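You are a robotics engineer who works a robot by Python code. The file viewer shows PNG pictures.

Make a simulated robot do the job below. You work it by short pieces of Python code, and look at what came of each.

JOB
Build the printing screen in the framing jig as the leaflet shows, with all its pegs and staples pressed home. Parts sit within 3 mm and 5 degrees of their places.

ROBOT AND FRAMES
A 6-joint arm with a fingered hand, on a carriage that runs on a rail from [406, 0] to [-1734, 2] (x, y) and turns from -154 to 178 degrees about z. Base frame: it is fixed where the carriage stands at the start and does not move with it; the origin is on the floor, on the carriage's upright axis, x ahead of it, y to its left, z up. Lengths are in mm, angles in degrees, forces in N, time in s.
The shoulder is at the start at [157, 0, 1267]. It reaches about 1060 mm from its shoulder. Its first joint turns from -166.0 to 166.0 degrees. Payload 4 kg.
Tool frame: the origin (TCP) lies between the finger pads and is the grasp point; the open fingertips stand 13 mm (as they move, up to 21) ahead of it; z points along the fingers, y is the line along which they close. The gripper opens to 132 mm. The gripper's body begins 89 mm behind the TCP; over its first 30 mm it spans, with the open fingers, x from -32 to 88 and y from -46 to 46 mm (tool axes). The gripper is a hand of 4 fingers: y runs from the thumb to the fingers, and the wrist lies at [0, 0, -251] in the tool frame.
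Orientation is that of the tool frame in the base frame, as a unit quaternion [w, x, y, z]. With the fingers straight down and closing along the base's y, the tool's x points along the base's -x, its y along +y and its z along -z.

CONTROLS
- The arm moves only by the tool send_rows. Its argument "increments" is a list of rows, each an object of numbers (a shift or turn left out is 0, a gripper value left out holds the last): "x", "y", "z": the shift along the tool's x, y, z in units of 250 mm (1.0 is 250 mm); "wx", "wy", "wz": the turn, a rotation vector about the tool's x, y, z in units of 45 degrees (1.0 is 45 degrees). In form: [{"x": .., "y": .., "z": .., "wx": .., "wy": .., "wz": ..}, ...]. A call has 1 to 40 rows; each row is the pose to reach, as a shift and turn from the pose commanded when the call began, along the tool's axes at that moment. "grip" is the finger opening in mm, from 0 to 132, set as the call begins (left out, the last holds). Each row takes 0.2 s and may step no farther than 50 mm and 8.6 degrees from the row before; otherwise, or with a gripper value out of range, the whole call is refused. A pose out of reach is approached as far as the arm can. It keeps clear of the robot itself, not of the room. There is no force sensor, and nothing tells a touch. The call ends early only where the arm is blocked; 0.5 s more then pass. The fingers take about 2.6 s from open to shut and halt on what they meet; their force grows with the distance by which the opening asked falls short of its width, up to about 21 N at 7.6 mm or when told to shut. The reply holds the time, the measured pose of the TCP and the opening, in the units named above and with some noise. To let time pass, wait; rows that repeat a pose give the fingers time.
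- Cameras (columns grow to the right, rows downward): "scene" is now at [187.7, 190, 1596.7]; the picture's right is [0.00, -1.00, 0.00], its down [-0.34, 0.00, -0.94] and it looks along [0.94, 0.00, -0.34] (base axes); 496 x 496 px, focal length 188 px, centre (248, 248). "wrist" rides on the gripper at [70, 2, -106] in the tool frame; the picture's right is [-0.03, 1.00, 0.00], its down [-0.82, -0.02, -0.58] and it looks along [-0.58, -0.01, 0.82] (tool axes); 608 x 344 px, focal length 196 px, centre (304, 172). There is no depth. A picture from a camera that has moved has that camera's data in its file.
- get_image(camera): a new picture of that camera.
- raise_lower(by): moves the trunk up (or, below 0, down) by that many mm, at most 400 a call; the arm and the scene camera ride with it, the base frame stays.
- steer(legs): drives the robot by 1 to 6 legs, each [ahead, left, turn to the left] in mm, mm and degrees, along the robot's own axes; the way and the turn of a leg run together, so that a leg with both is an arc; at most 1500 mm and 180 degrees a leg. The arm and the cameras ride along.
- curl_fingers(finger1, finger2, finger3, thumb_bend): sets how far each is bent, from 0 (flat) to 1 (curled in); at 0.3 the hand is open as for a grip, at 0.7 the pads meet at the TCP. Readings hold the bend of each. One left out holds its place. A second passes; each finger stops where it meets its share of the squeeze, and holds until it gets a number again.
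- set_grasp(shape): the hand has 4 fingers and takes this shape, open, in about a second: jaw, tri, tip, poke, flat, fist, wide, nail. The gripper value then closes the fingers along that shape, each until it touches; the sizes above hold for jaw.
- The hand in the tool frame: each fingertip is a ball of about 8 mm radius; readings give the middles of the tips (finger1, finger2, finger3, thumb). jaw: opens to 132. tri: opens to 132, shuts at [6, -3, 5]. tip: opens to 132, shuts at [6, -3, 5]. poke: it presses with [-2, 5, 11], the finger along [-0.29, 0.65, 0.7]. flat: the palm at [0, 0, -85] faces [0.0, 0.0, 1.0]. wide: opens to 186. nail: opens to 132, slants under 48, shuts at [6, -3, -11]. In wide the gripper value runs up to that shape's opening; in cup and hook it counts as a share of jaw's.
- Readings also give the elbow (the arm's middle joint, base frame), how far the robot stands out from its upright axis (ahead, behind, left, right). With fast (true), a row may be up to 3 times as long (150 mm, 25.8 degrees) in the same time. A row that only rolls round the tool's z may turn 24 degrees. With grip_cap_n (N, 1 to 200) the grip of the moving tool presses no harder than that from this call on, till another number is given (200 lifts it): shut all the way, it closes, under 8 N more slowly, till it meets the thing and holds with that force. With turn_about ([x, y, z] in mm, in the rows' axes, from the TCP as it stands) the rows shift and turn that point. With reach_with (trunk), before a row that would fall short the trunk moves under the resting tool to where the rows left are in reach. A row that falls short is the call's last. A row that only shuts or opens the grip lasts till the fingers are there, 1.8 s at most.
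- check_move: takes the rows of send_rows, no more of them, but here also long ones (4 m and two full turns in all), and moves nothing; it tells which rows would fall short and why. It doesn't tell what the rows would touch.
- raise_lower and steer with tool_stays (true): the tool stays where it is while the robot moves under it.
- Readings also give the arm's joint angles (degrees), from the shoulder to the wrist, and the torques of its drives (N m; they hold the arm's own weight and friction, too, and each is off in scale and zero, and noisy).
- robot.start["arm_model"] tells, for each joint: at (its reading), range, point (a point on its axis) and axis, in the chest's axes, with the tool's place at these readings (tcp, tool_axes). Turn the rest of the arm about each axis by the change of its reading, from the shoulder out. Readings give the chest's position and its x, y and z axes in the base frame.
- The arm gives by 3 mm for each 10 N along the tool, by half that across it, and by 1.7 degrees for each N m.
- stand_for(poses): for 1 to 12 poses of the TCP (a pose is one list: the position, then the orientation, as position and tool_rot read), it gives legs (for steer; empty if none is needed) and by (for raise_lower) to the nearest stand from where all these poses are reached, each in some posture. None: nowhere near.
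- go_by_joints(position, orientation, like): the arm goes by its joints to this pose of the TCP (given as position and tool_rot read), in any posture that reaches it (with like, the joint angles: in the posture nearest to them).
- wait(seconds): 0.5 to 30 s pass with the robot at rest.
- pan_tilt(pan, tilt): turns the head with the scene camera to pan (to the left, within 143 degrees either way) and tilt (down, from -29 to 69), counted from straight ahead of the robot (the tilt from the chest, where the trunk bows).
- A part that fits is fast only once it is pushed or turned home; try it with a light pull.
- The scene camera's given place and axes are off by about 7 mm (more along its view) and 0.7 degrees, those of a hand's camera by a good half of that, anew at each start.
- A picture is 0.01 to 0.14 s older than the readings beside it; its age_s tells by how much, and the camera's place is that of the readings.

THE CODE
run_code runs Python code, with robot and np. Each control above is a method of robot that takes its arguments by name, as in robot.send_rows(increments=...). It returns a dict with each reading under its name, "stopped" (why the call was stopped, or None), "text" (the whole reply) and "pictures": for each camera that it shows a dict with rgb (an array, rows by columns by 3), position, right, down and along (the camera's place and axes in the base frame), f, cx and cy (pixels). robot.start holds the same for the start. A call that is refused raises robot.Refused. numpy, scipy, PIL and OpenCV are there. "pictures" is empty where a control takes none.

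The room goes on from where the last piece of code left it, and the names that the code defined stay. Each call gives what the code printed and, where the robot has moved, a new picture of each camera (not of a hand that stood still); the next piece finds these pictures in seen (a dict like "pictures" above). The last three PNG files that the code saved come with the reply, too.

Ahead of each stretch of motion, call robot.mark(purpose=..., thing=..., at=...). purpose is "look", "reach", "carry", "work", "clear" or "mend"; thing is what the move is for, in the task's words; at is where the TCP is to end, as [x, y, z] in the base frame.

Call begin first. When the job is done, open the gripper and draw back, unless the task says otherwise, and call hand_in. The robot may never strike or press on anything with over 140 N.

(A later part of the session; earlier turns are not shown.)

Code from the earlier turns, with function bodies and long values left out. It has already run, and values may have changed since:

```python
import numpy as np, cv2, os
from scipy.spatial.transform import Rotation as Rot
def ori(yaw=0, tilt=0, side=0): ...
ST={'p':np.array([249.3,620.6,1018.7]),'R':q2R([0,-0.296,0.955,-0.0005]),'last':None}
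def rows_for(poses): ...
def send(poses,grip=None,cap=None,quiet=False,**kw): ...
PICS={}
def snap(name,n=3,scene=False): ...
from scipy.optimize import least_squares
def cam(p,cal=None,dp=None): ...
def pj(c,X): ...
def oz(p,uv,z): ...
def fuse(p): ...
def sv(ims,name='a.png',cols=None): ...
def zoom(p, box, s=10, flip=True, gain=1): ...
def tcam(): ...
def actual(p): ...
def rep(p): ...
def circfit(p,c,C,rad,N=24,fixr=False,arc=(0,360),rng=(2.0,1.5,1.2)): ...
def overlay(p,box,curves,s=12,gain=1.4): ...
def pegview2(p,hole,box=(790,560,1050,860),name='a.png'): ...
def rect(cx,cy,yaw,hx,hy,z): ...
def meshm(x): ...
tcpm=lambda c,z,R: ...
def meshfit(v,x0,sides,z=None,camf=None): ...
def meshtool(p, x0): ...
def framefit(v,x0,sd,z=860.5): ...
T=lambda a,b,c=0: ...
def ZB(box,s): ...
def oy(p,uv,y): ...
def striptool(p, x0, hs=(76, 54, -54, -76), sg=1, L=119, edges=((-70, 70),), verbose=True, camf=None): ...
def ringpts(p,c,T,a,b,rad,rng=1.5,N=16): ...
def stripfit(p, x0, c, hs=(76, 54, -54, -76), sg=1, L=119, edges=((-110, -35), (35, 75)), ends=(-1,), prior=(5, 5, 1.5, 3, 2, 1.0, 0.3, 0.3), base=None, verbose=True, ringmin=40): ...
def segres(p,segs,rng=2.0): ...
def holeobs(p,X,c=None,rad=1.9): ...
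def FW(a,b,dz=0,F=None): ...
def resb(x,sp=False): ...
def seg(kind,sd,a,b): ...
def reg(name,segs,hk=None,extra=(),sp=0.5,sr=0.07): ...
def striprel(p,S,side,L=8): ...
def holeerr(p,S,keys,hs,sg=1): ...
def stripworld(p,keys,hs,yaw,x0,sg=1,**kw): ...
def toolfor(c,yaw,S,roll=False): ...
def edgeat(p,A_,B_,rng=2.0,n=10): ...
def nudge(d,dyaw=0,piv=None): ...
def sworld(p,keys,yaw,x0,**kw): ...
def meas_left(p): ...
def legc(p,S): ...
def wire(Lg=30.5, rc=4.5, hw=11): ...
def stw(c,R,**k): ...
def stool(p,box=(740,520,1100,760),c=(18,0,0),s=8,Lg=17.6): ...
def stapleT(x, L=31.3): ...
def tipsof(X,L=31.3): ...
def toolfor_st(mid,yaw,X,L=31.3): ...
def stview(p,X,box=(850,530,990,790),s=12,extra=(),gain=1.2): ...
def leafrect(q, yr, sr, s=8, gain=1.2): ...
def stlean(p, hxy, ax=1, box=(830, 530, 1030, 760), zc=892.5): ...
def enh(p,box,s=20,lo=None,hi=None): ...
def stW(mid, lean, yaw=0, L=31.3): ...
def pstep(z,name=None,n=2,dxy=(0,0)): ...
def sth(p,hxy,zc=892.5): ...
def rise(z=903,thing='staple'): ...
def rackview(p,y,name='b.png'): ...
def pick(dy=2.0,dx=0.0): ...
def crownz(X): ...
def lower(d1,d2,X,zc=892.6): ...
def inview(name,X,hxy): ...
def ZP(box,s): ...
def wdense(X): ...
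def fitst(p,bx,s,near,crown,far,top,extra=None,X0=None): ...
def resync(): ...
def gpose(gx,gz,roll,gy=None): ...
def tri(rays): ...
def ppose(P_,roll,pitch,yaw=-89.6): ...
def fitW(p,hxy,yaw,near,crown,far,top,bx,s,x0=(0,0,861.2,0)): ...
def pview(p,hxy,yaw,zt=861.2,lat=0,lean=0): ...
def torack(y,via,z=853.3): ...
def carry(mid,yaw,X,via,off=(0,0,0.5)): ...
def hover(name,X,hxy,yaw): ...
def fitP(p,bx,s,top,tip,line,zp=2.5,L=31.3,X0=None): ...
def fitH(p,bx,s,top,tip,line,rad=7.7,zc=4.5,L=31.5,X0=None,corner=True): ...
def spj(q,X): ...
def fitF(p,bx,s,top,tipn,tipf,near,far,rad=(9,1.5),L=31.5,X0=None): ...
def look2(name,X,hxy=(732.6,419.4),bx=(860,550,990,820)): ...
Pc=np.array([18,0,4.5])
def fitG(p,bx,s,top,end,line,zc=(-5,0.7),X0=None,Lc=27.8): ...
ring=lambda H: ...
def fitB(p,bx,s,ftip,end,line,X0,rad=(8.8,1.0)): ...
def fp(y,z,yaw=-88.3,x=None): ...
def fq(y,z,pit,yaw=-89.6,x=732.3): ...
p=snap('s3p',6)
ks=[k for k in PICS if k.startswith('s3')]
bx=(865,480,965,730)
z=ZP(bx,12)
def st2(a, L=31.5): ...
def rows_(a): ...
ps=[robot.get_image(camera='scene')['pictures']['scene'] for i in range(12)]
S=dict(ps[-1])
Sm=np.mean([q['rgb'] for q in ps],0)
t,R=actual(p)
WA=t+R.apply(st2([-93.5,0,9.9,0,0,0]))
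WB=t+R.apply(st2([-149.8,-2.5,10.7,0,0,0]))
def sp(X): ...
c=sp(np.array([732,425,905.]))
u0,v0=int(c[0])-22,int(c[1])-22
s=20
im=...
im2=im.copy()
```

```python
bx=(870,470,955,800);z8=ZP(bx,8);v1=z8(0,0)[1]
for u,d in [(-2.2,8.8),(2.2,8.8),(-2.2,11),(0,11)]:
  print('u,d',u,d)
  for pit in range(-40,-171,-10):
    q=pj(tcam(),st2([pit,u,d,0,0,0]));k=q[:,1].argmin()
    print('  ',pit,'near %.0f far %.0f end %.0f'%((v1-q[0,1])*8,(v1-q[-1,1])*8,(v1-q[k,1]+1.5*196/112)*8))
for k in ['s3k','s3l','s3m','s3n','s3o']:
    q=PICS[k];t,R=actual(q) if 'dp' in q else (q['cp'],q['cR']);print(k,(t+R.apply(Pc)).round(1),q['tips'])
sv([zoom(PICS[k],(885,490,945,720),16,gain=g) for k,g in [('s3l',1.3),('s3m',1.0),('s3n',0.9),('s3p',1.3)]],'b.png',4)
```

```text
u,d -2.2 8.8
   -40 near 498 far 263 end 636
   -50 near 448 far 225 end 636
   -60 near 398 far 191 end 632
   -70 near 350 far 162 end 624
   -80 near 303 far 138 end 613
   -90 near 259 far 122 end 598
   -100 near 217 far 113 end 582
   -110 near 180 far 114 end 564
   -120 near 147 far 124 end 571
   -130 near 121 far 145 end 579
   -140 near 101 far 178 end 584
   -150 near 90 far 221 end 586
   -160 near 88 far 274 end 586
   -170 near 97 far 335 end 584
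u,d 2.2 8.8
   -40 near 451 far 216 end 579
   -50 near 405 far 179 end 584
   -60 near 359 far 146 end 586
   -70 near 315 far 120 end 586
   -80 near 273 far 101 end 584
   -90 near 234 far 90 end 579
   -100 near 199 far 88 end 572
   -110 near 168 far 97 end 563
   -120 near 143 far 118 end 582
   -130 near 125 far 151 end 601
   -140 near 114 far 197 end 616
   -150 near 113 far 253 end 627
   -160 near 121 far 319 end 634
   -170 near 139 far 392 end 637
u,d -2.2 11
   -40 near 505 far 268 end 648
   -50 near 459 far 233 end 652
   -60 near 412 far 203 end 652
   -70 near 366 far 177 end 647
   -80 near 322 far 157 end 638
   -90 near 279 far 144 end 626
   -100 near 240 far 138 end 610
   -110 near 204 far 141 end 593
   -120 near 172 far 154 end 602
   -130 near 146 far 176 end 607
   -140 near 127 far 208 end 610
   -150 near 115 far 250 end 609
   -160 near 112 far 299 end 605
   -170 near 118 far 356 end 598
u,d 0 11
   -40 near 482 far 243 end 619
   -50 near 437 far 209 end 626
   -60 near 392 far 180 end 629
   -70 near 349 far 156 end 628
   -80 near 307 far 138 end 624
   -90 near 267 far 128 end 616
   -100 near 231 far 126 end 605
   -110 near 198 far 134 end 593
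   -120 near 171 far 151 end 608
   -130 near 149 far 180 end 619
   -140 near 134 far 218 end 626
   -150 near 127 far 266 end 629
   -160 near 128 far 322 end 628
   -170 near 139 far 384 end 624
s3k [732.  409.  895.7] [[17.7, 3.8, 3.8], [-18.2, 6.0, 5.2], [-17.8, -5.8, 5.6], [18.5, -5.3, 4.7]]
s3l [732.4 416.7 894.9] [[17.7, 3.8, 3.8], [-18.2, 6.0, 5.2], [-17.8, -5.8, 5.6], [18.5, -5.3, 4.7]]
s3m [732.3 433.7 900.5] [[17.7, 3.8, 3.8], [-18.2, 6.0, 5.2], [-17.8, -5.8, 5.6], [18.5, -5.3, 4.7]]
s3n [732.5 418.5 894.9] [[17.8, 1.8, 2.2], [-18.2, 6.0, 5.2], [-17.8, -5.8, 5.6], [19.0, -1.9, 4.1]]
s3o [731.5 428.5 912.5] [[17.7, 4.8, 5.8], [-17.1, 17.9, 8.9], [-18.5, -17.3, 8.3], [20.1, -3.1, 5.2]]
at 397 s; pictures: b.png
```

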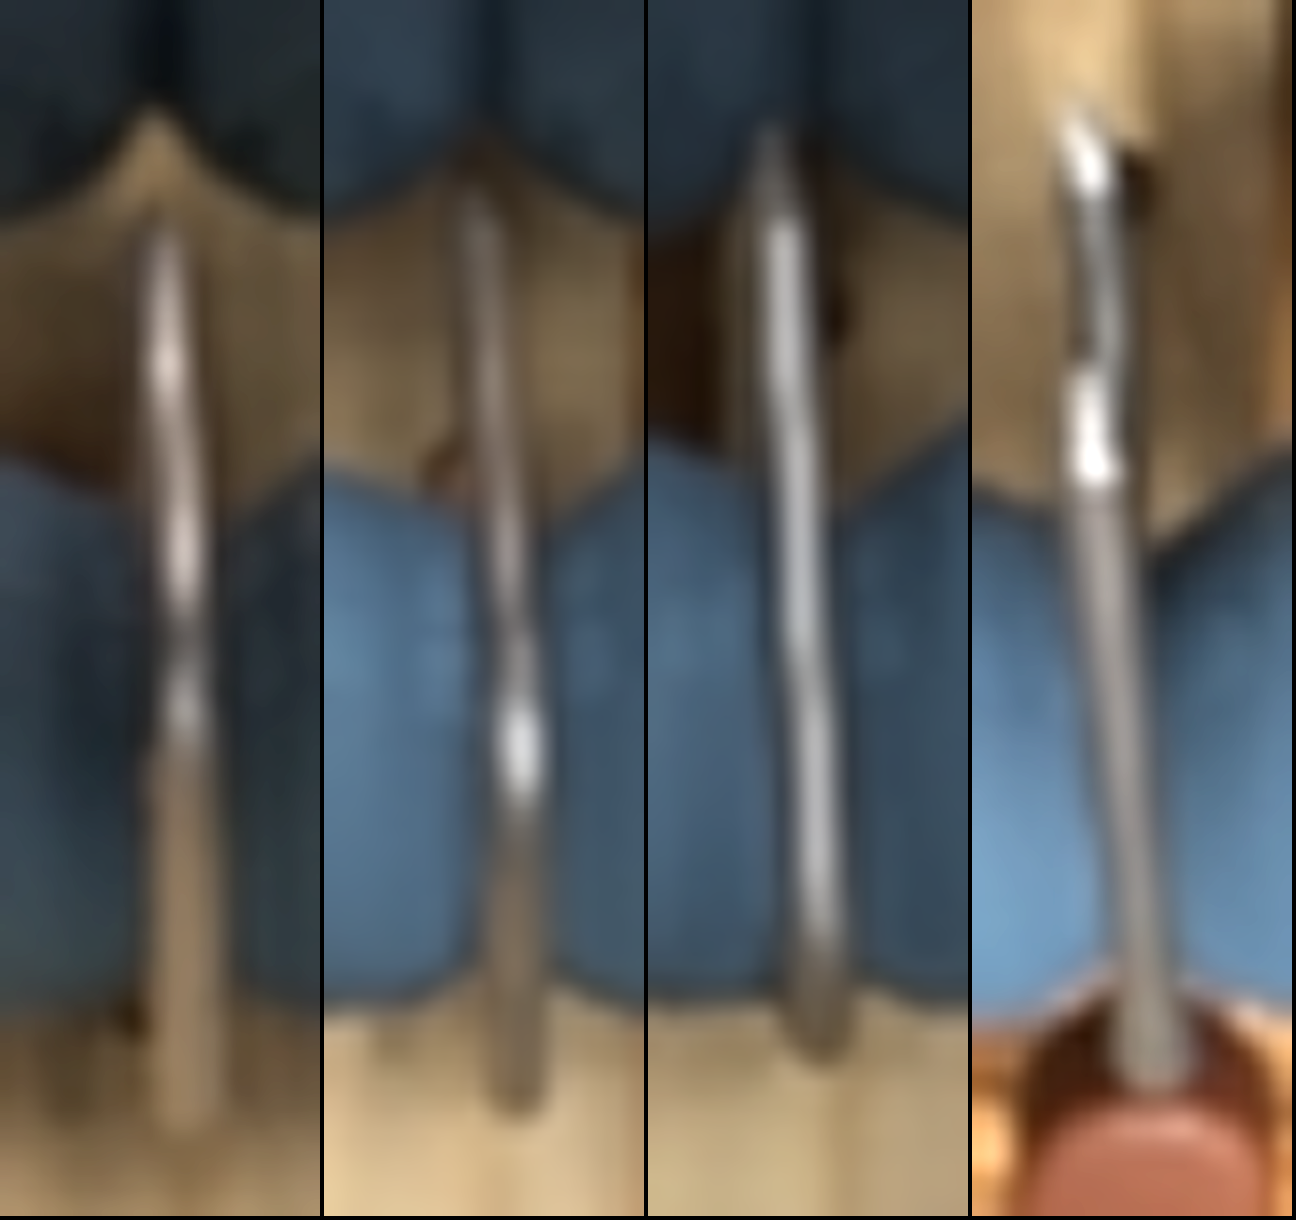

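```python
robot.mark(purpose='mend',thing='staple 3',at=[732,414,901])
r=robot.curl_fingers(finger2=0.58,finger3=0.58);ST['last']=r
print(r['clock'],r['bend'],r['fingertips'],r['stopped'])
p=snap('s3q',4);fuse(p);rep(p)
bx=(865,480,965,730)
sv([zoom(PICS['s3p'],bx,12,gain=1.3),zoom(p,bx,12,gain=1.3),zoom(p,(700,380,1130,730),7,gain=1.3)],'b.png',3) if 0 else None
sv([np.hstack([zoom(PICS['s3p'],bx,12,gain=1.3),zoom(p,bx,12,gain=1.3)]),zoom(p,(700,380,1130,730),6,gain=1.3)],'b.png',2)
```

```text
398.3 [0.71, 0.58, 0.58, 0.7] [[17.7, 4.8, 5.8], [-17.7, 24.9, 9.0], [-17.6, -24.6, 9.2], [20.1, -3.1, 5.2]] None
actual [732.39 414.15 901.7 ] rot err [-0.09 -0.03 -0.03] yaw -89.35 pos err [0.76 0.27 0.62]
at 398 s; pictures: scene, wrist, b.png
```

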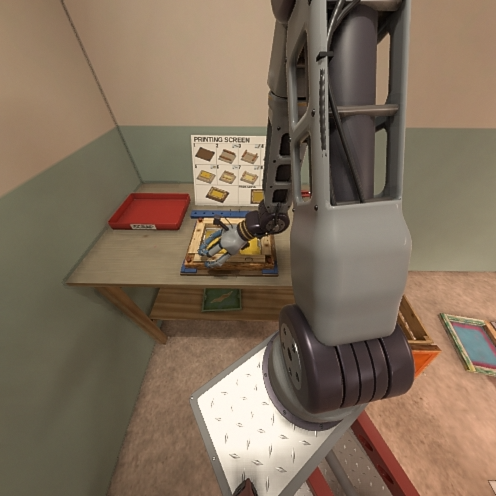

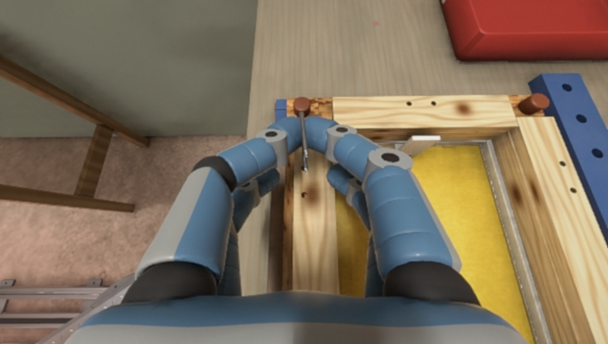

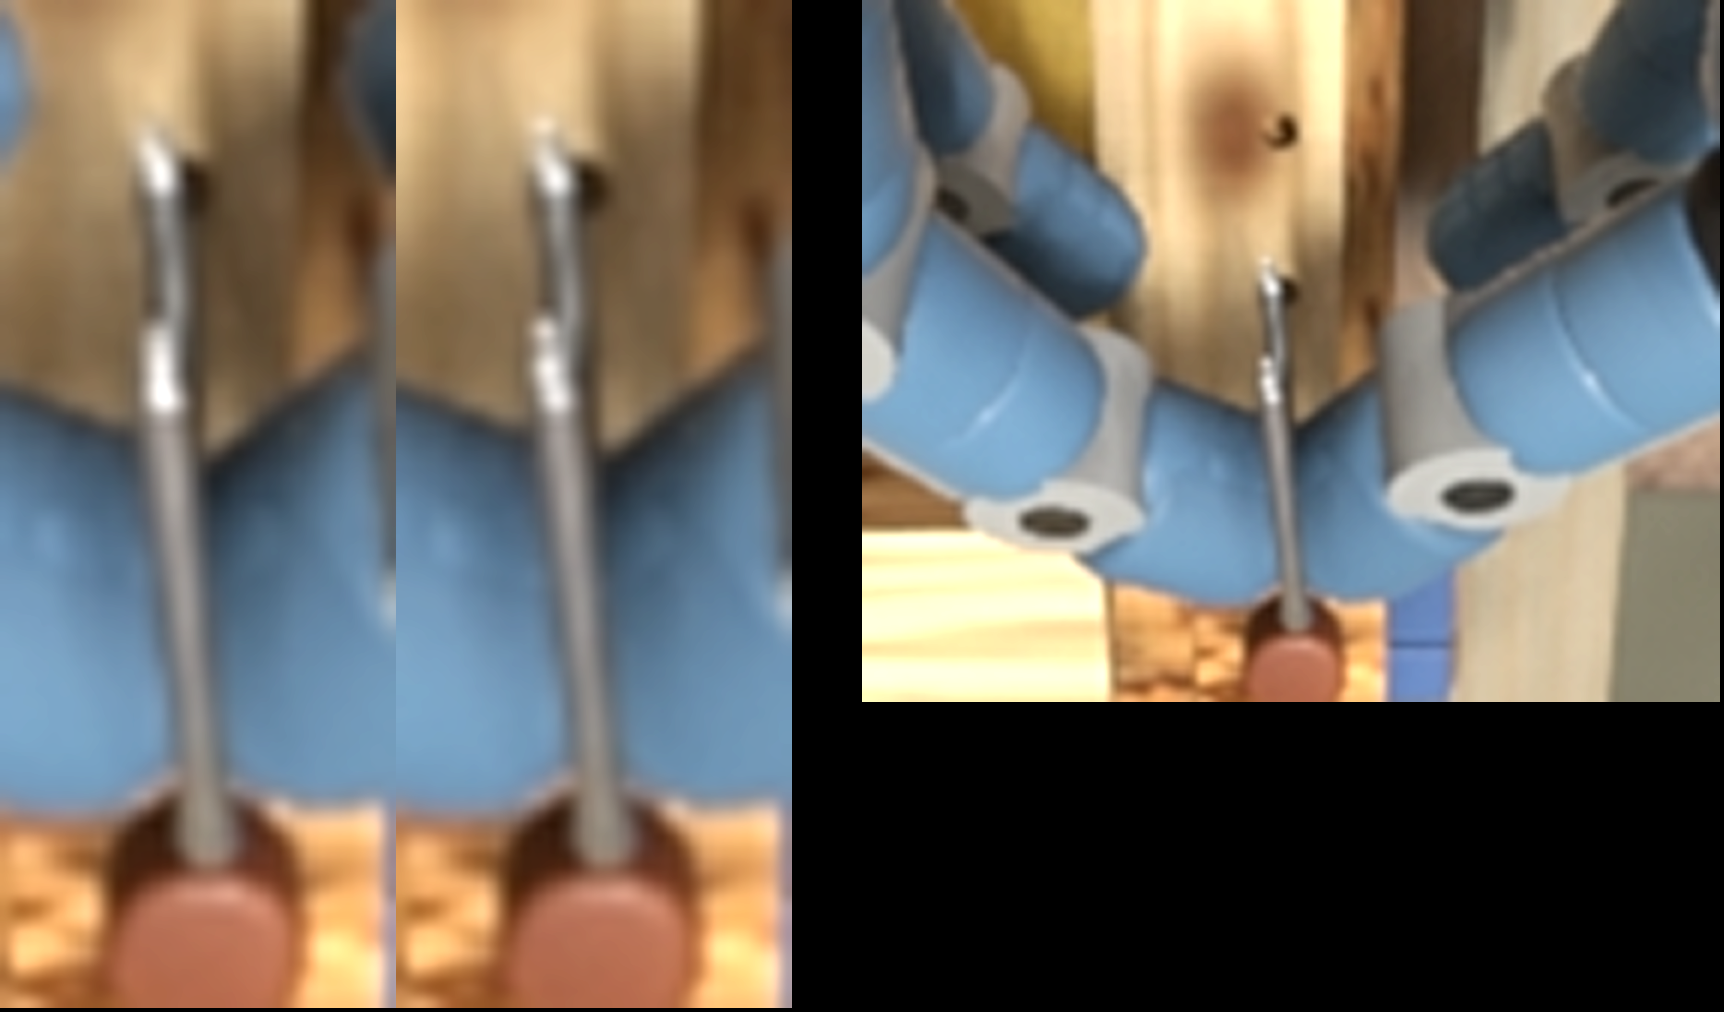

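```python
print([oz(p,np.array(q)/3,870.3).round(1) for q in [(880,800),(1014,800)]])
r=robot.curl_fingers(finger2=0.49);ST['last']=r
print(r['clock'],r['bend'],r['fingertips'])
ps=[fq(428.5,z_,p_,x=731.6) for z_,p_ in [(909,52),(903,51),(897,45.5),(892,37.5),(888.5,29.5),(886.5,24),(886,22)]]
print(robot.check_move(increments=rows_for(ps))['text'][:300])
```

```text
[array([724.4, 347. , 870.3]), array([756.3, 346.9, 870.3])]
399.6 [0.71, 0.55, 0.57, 0.7] [[17.7, 4.8, 5.8], [-17.9, 32.1, 5.7], [-18.3, -29.8, 4.6], [20.1, -3.1, 5.2]]
every row is in reach
fingertips at the last pose, as now bent (base frame): [[736.0, 429.0, 886.0], [764.0, 396.0, 871.0], [702.0, 395.0, 872.0], [727.0, 430.0, 886.0]]
at 400 s; pictures: scene, wrist
```

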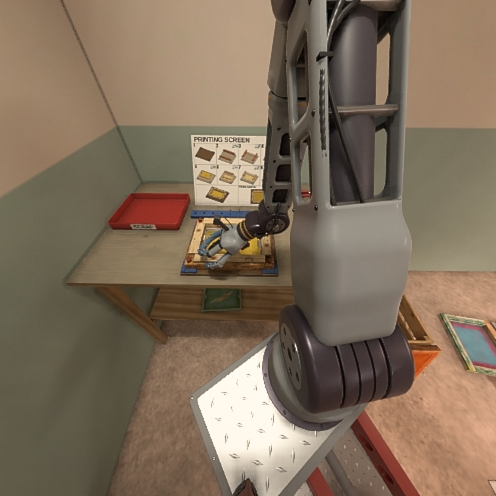

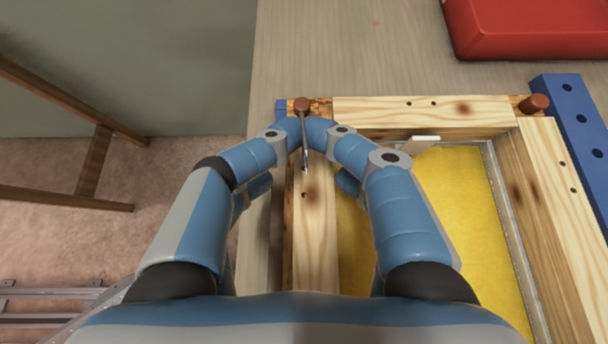

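```python
r=robot.curl_fingers(finger2=0.45);ST['last']=r
print(r['clock'],r['bend'],r['fingertips'])
p=snap('s3r',3);fuse(p)
sv([np.hstack([zoom(PICS['s3p'],bx,12,gain=1.3),zoom(p,bx,12,gain=1.3)]),zoom(p,(700,380,1130,730),6,gain=1.3)],'b.png',2)
print(robot.check_move(increments=rows_for(ps))['text'][:300])
```

```text
400.9 [0.71, 0.47, 0.57, 0.7] [[17.7, 4.8, 5.8], [-17.9, 46.0, 6.8], [-18.3, -29.8, 4.6], [20.1, -3.1, 5.2]]
every row is in reach
fingertips at the last pose, as now bent (base frame): [[736.0, 429.0, 886.0], [778.0, 396.0, 871.0], [702.0, 395.0, 872.0], [727.0, 430.0, 886.0]]
at 401 s; pictures: scene, wrist, b.png
```

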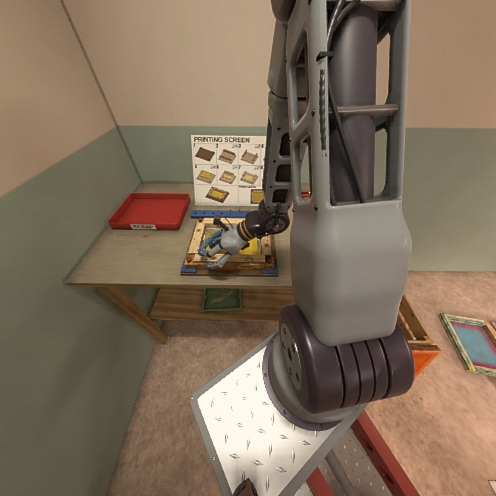

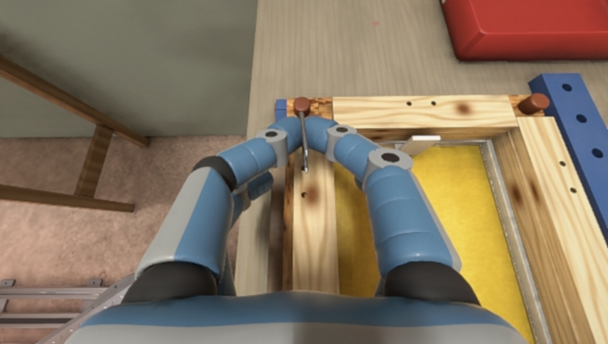

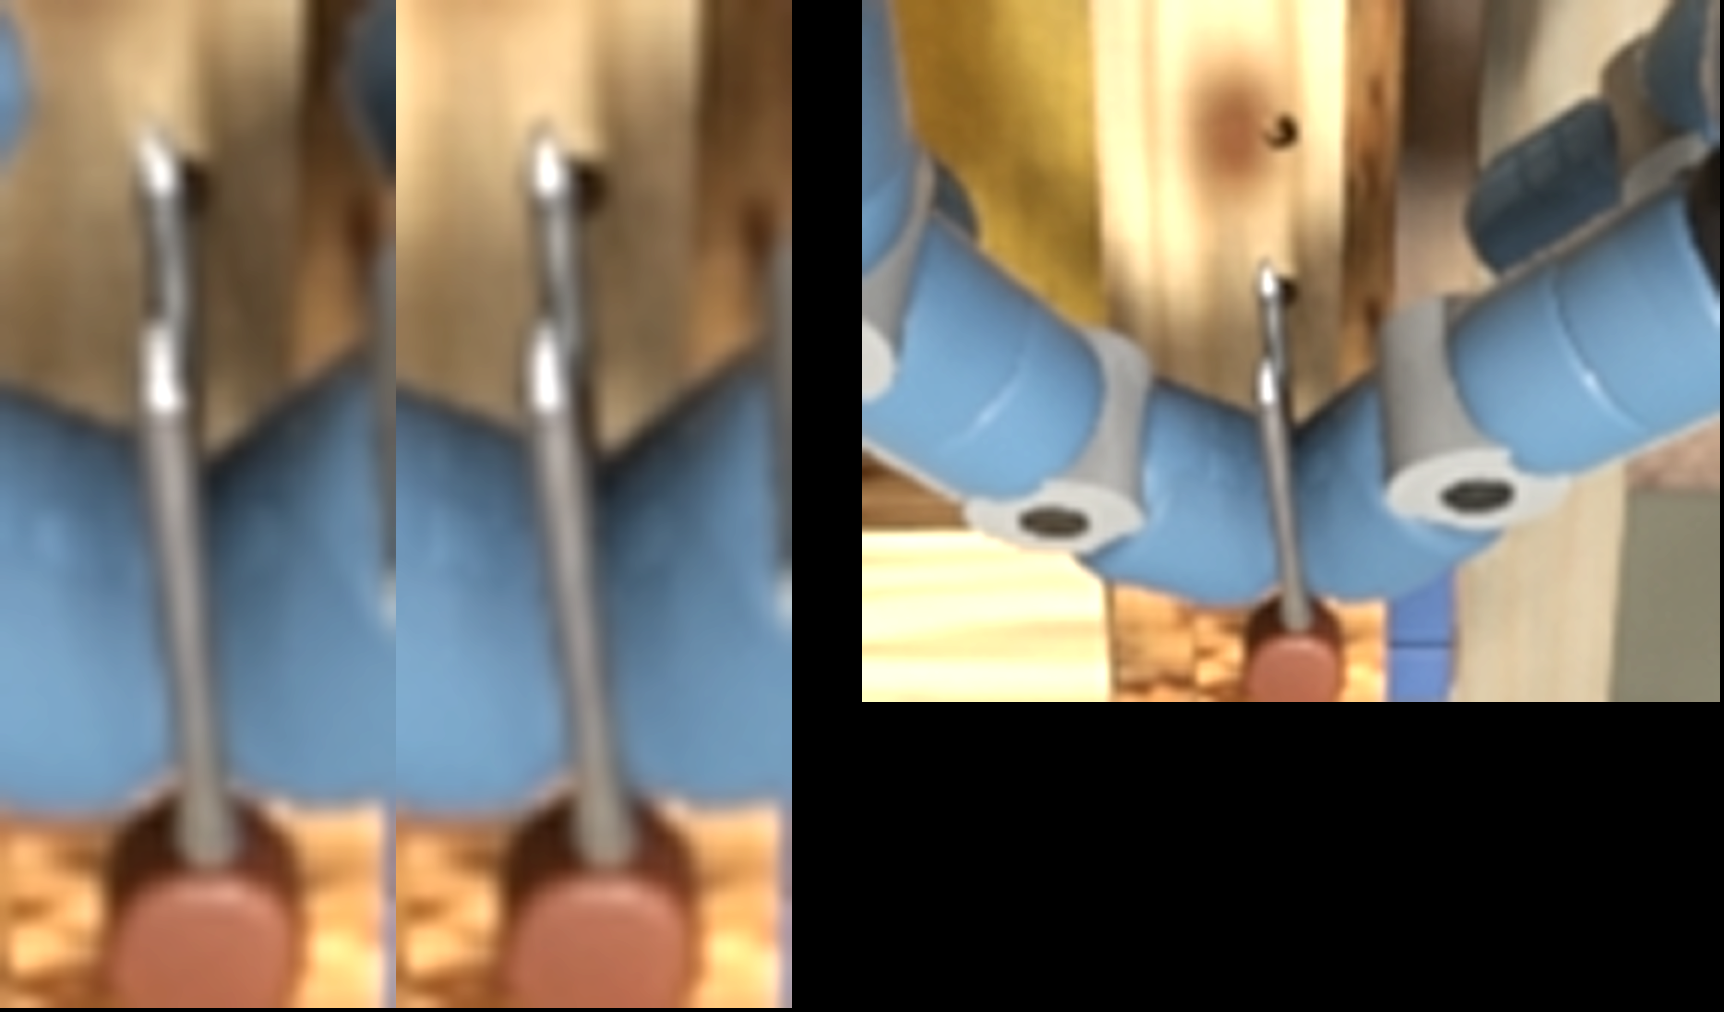

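```python
robot.mark(purpose='mend',thing='staple 3',at=[732,412,886])
ps=[fq(428.5,z_,p_,x=731.6) for z_,p_ in [(909,52),(903,50.5),(897.5,46),(894,40.5),(893,38)]]
send(ps)
p=snap('s3s',4);fuse(p);rep(p);print(ST['last']['fingertips'])
sv([np.hstack([zoom(PICS['s3r'],bx,12,gain=1.3),zoom(p,bx,12,gain=1.3)]),zoom(p,(700,380,1130,730),6,gain=1.3)],'b.png',2)
```

```text
t 402.3 cmd [731.7 411.5 885.5] err [ 0.6  0.4 -0.5] rot err [-0.03 -0.04  0.02] w 0.0 stopped None
actual [731.98 411.26 885.8 ] rot err [-0.03 -0.08  0.01] yaw -89.41 pos err [ 0.26 -0.29  0.34]
[[17.7, 4.8, 5.8], [-17.6, 49.6, 4.4], [-18.3, -29.8, 4.6], [20.1, -3.1, 5.2]]
at 403 s; pictures: scene, wrist, b.png
```

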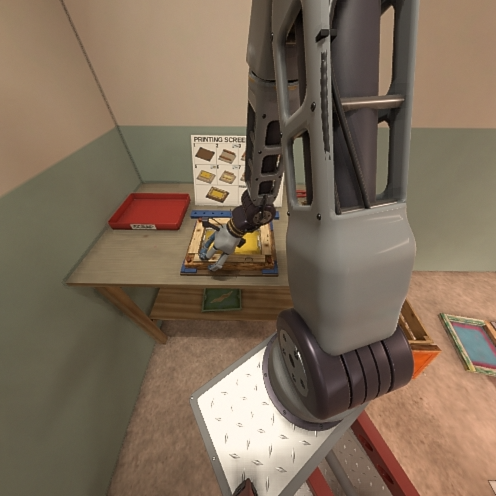

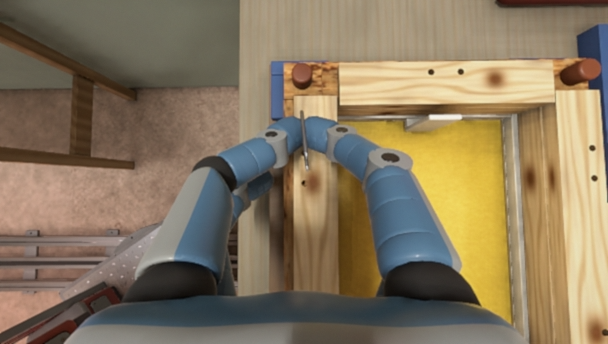

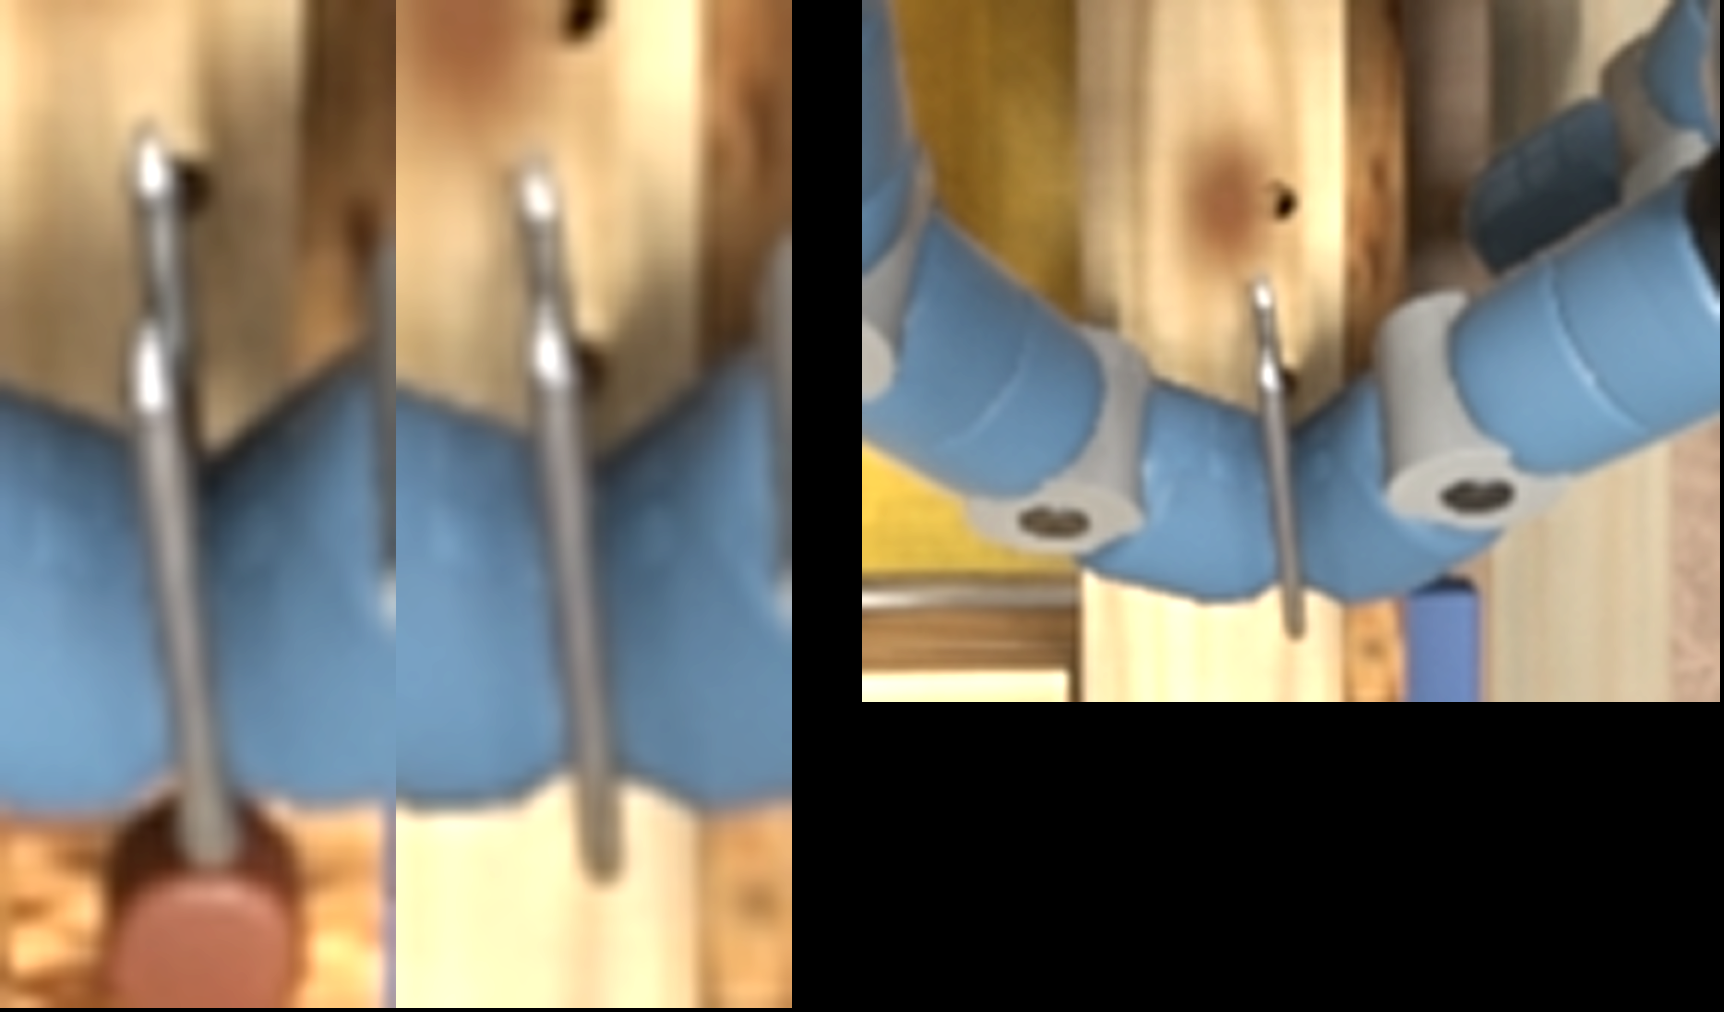

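```python
ps=[fq(428.5,z_,p_,x=731.6) for z_,p_ in [(890,33),(887.3,27),(886,22),(885.5,20)]]
send(ps)
p0=snap('s3t',3);fuse(p0);rep(p0)
r=robot.curl_fingers(finger1=0.685,thumb_bend=0.68);ST['last']=r
print(r['clock'],r['bend'],r['fingertips'])
p=snap('s3u',4);fuse(p);rep(p)
bx=(865,440,965,730)
sv([np.hstack([zoom(p0,bx,10,gain=1.2),zoom(p,bx,10,gain=1.2)]),zoom(p,(700,380,1130,730),6,gain=1.3)],'b.png',2)
```

```text
t 403.8 cmd [731.7 410.  883.6] err [1.  0.7 0. ] rot err [ 0.19 -0.12  0.15] w 0.0 stopped None
actual [732.85 409.93 884.18] rot err [ 0.16 -0.17  0.13] yaw -89.38 pos err [ 1.12 -0.11  0.61]
405.0 [0.69, 0.45, 0.57, 0.68] [[17.5, 9.1, 5.0], [-17.6, 49.6, 4.4], [-18.3, -29.8, 4.6], [19.6, -11.2, 4.4]]
actual [732.72 409.87 884.12] rot err [ 0.22 -0.12  0.17] yaw -89.36 pos err [ 0.99 -0.18  0.55]
at 405 s; pictures: scene, wrist, b.png
```

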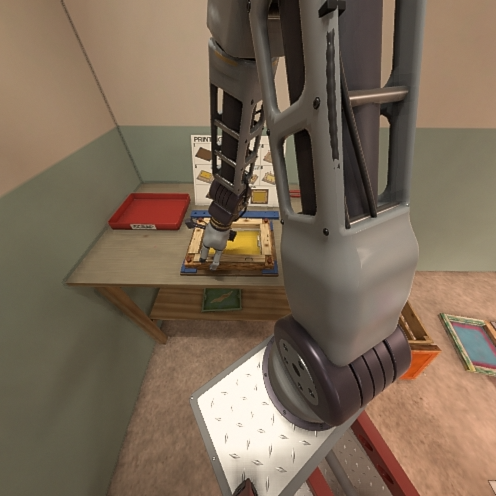

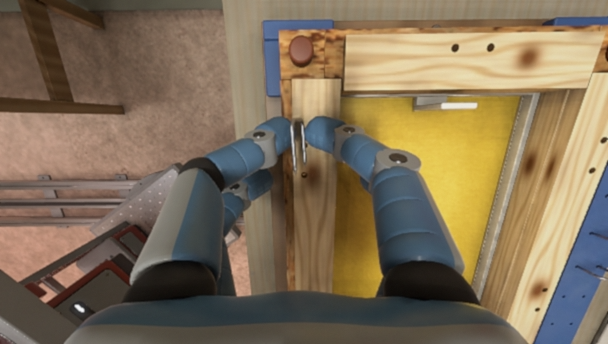

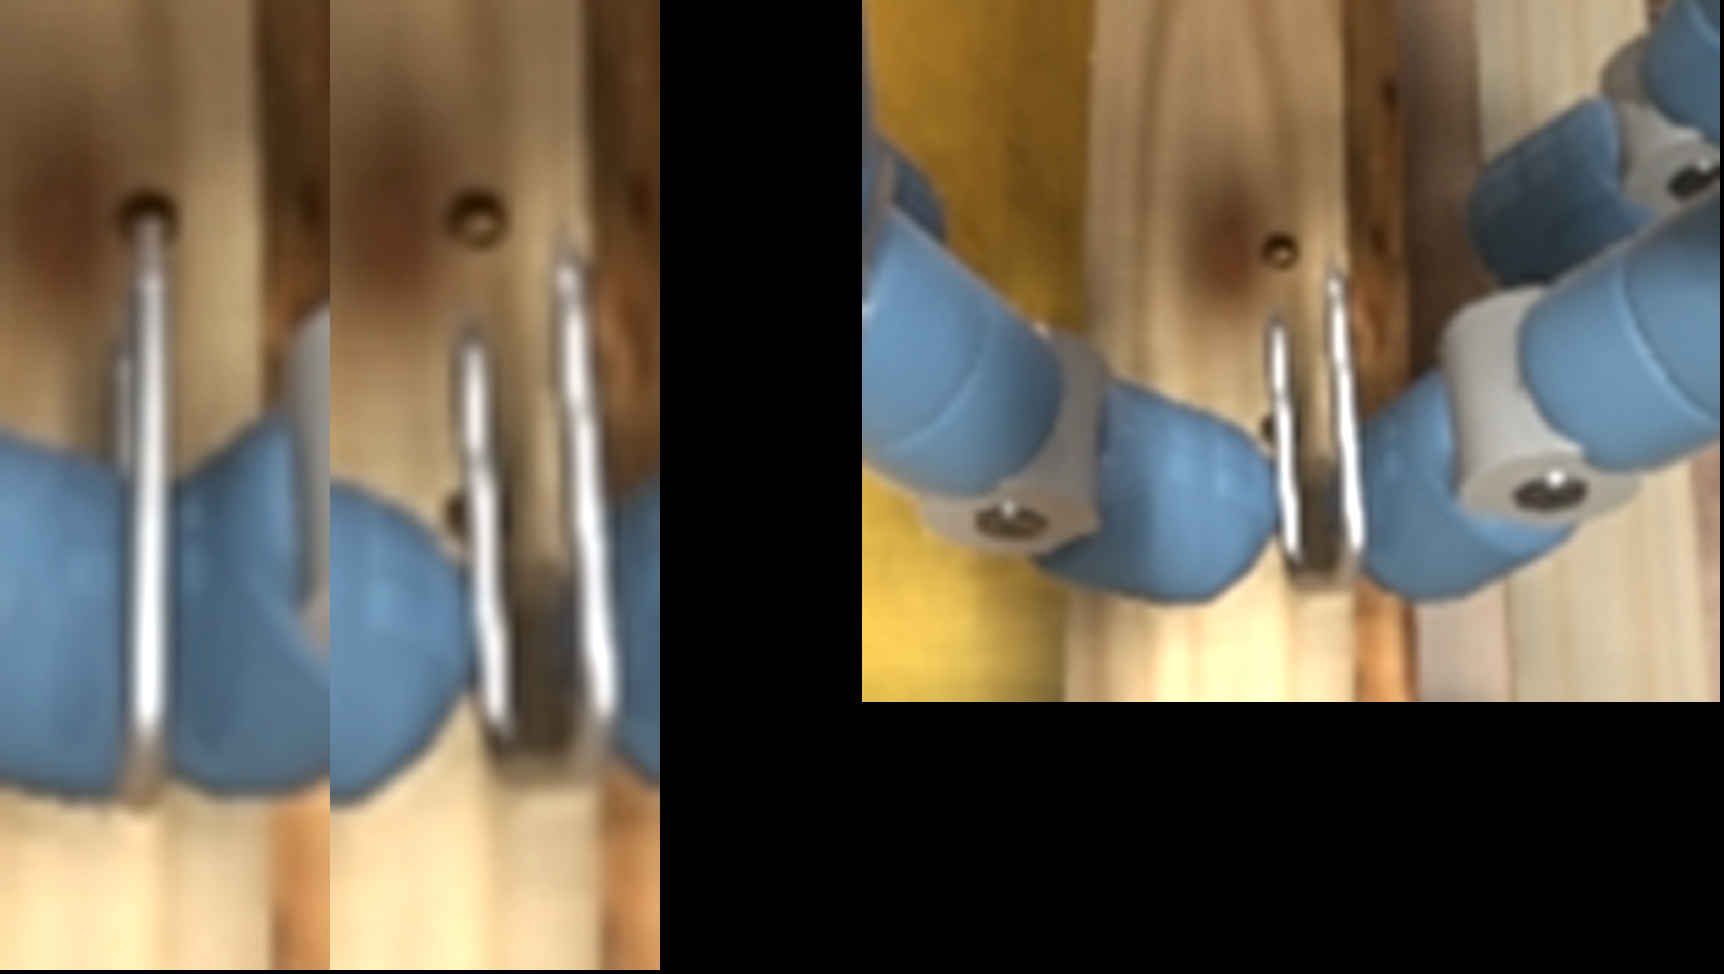

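```python
r=robot.curl_fingers(finger1=0.697,thumb_bend=0.697);ST['last']=r
print(r['clock'],r['bend'],r['fingertips'])
p0=p;p=snap('s3v',4);fuse(p);rep(p)
bx=(855,380,965,600)
sv([zoom(p0,bx,12,gain=1.2),overlay(p,bx,[(tcam(),[(18,0,-5),(18,0,15)],(255,0,0))],12,1.2),zoom(p,bx,12,gain=1.2)],'b.png',3)
bx=(865,440,965,730)
sv([zoom(p0,bx,10,gain=1.2),overlay(p,bx,[(tcam(),[(18,0,-5),(18,0,15)],(255,0,0))],10,1.2),zoom(p,bx,10,gain=1.2)],'b.png',3)
```

```text
405.9 [0.69, 0.45, 0.57, 0.69] [[17.5, 9.1, 5.0], [-17.6, 49.6, 4.4], [-18.3, -29.8, 4.6], [19.8, -9.0, 5.1]]
actual [732.72 409.82 884.17] rot err [ 0.22 -0.12  0.17] yaw -89.36 pos err [ 0.99 -0.23  0.6 ]
at 406 s; pictures: scene, wrist, b.png
```

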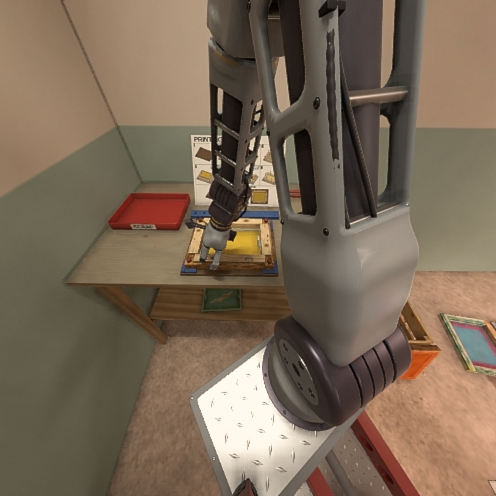

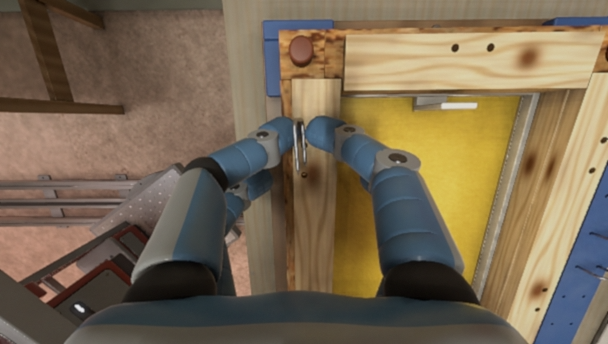

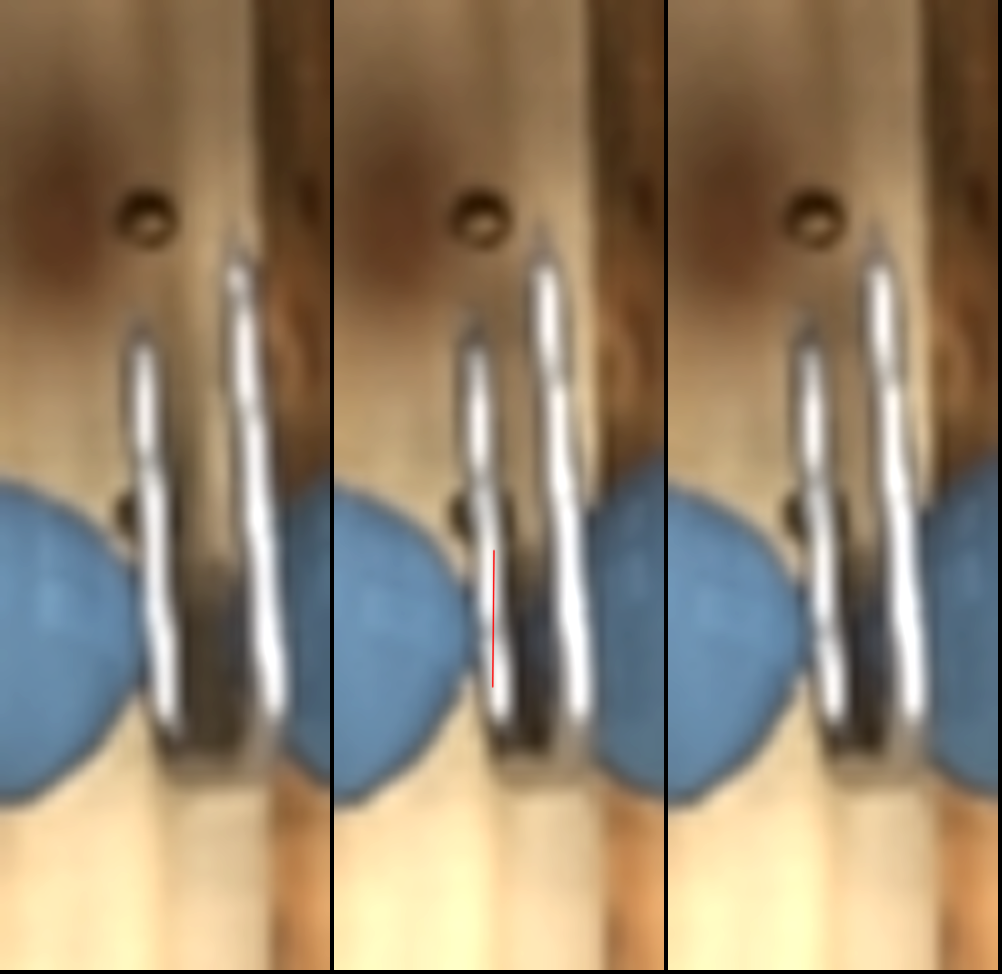

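```python
r=robot.curl_fingers(finger1=0.707,thumb_bend=0.705);ST['last']=r
print(r['clock'],r['bend'],r['fingertips'])
p0=p;p=snap('s3w',4);fuse(p);rep(p)
sv([zoom(p0,bx,10,gain=1.2),overlay(p,bx,[(tcam(),[(18,0,-5),(18,0,15)],(255,0,0))],10,1.2),zoom(p,bx,10,gain=1.2)],'b.png',3)
```

```text
406.8 [0.7, 0.45, 0.57, 0.69] [[17.8, 8.0, 5.3], [-17.6, 49.6, 4.4], [-18.3, -29.8, 4.6], [18.6, -8.0, 4.7]]
actual [732.72 409.82 884.17] rot err [ 0.22 -0.12  0.17] yaw -89.36 pos err [ 0.99 -0.22  0.6 ]
at 407 s; pictures: scene, wrist, b.png
```

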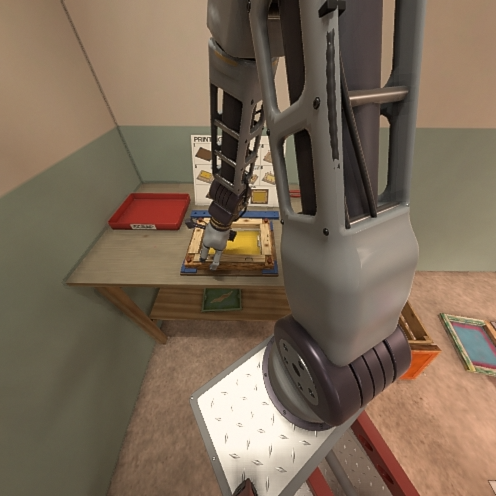

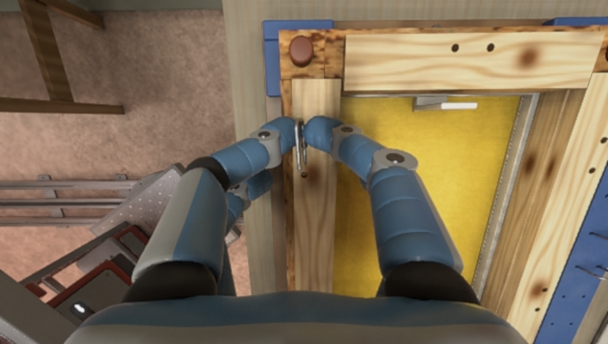

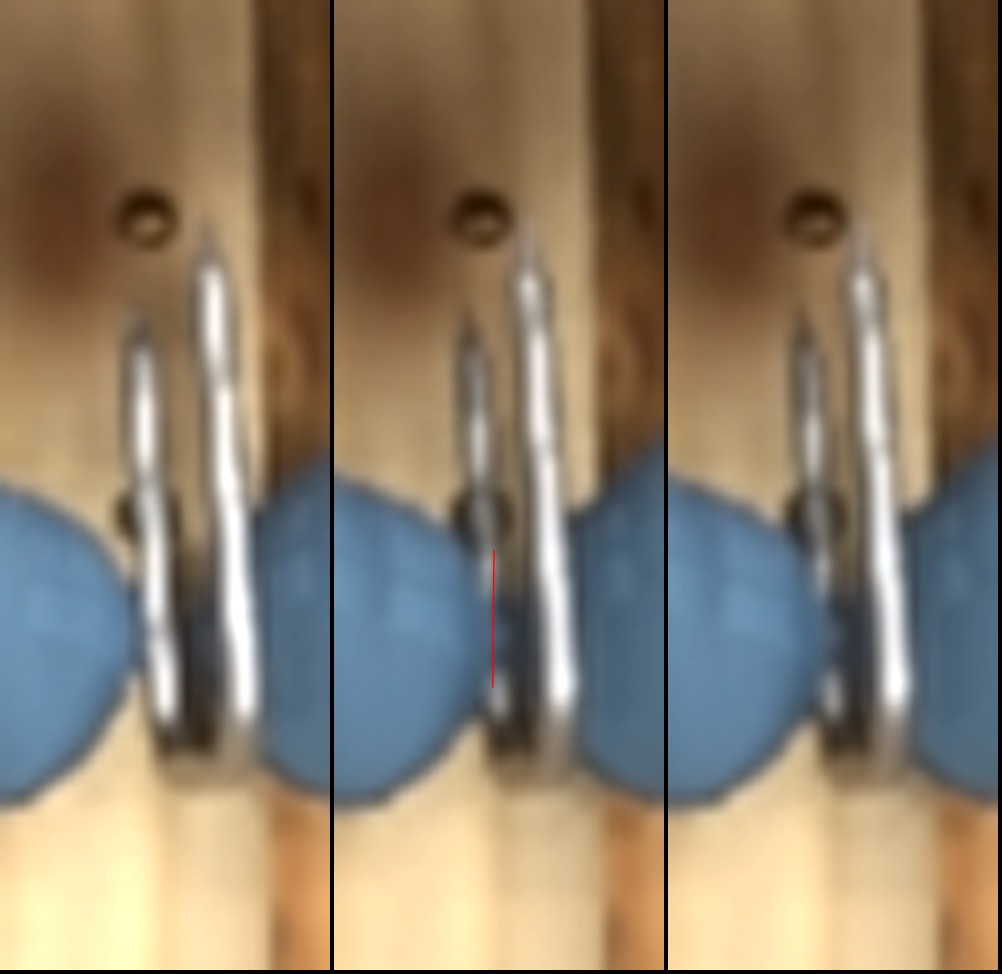

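```python
z=ZP(bx,10)
print('lower tip',oz(p,z(470-334,308),871.8).round(1),'upper tip',oz(p,z(525-334,220),893.5).round(1),'upper corner',oz(p,z(560-334,785),890).round(1),'lower leg',oz(p,z(497-334,700),871.8).round(1))
print(circfit(p,cam(p),(732.4,397.4,870.3),2.3,fixr=True),oz(p,z(482-334,520),870.3))
t,R=actual(p);print(t+R.apply([18,0,5]),t+R.apply(Pc))
```

```text
lower tip [734.  404.8 871.8] upper tip [730.5 404.5 893.5] upper corner [728.7 438.2 890. ] lower leg [732.2 432.5 871.8]
(array([733.07, 397.83,   2.29]), 24, 0.1) [733.19474006 419.97419058 870.3       ]
[732.53535362 428.44017749 885.70216593] [732.53486817 428.26735174 886.17134716]
at 407 s; pictures: none, as the robot has not moved
```

```python
robot.mark(purpose='mend',thing='staple 3',at=[732,412,896])
ps=[fq(y_,z_,20,x=731.9) for y_,z_ in [(430.3,886.5),(431.5,888),(431.7,890),(431.5,892.5),(431.2,895),(431,897),(431,897.5)]]
send(ps)
p=snap('s3x',4);fuse(p);rep(p);t,R=actual(p);print(t+R.apply([18,0,5]))
sv([zoom(p,bx,12,gain=1.2),enh(p,(880,520,950,730),14)],'b.png',2)
```

```text
t 408.5 cmd [732.  412.5 895.6] err [ 0.6  0.7 -0.8] rot err [ 0.28 -0.05  0.25] w 1.5 stopped None
actual [733.25 412.82 894.71] rot err [ 0.24 -0.18  0.18] yaw -89.33 pos err [ 1.22  0.28 -0.86]
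[733.06226213 431.4402425  896.24692656]
at 409 s; pictures: scene, wrist, b.png
```

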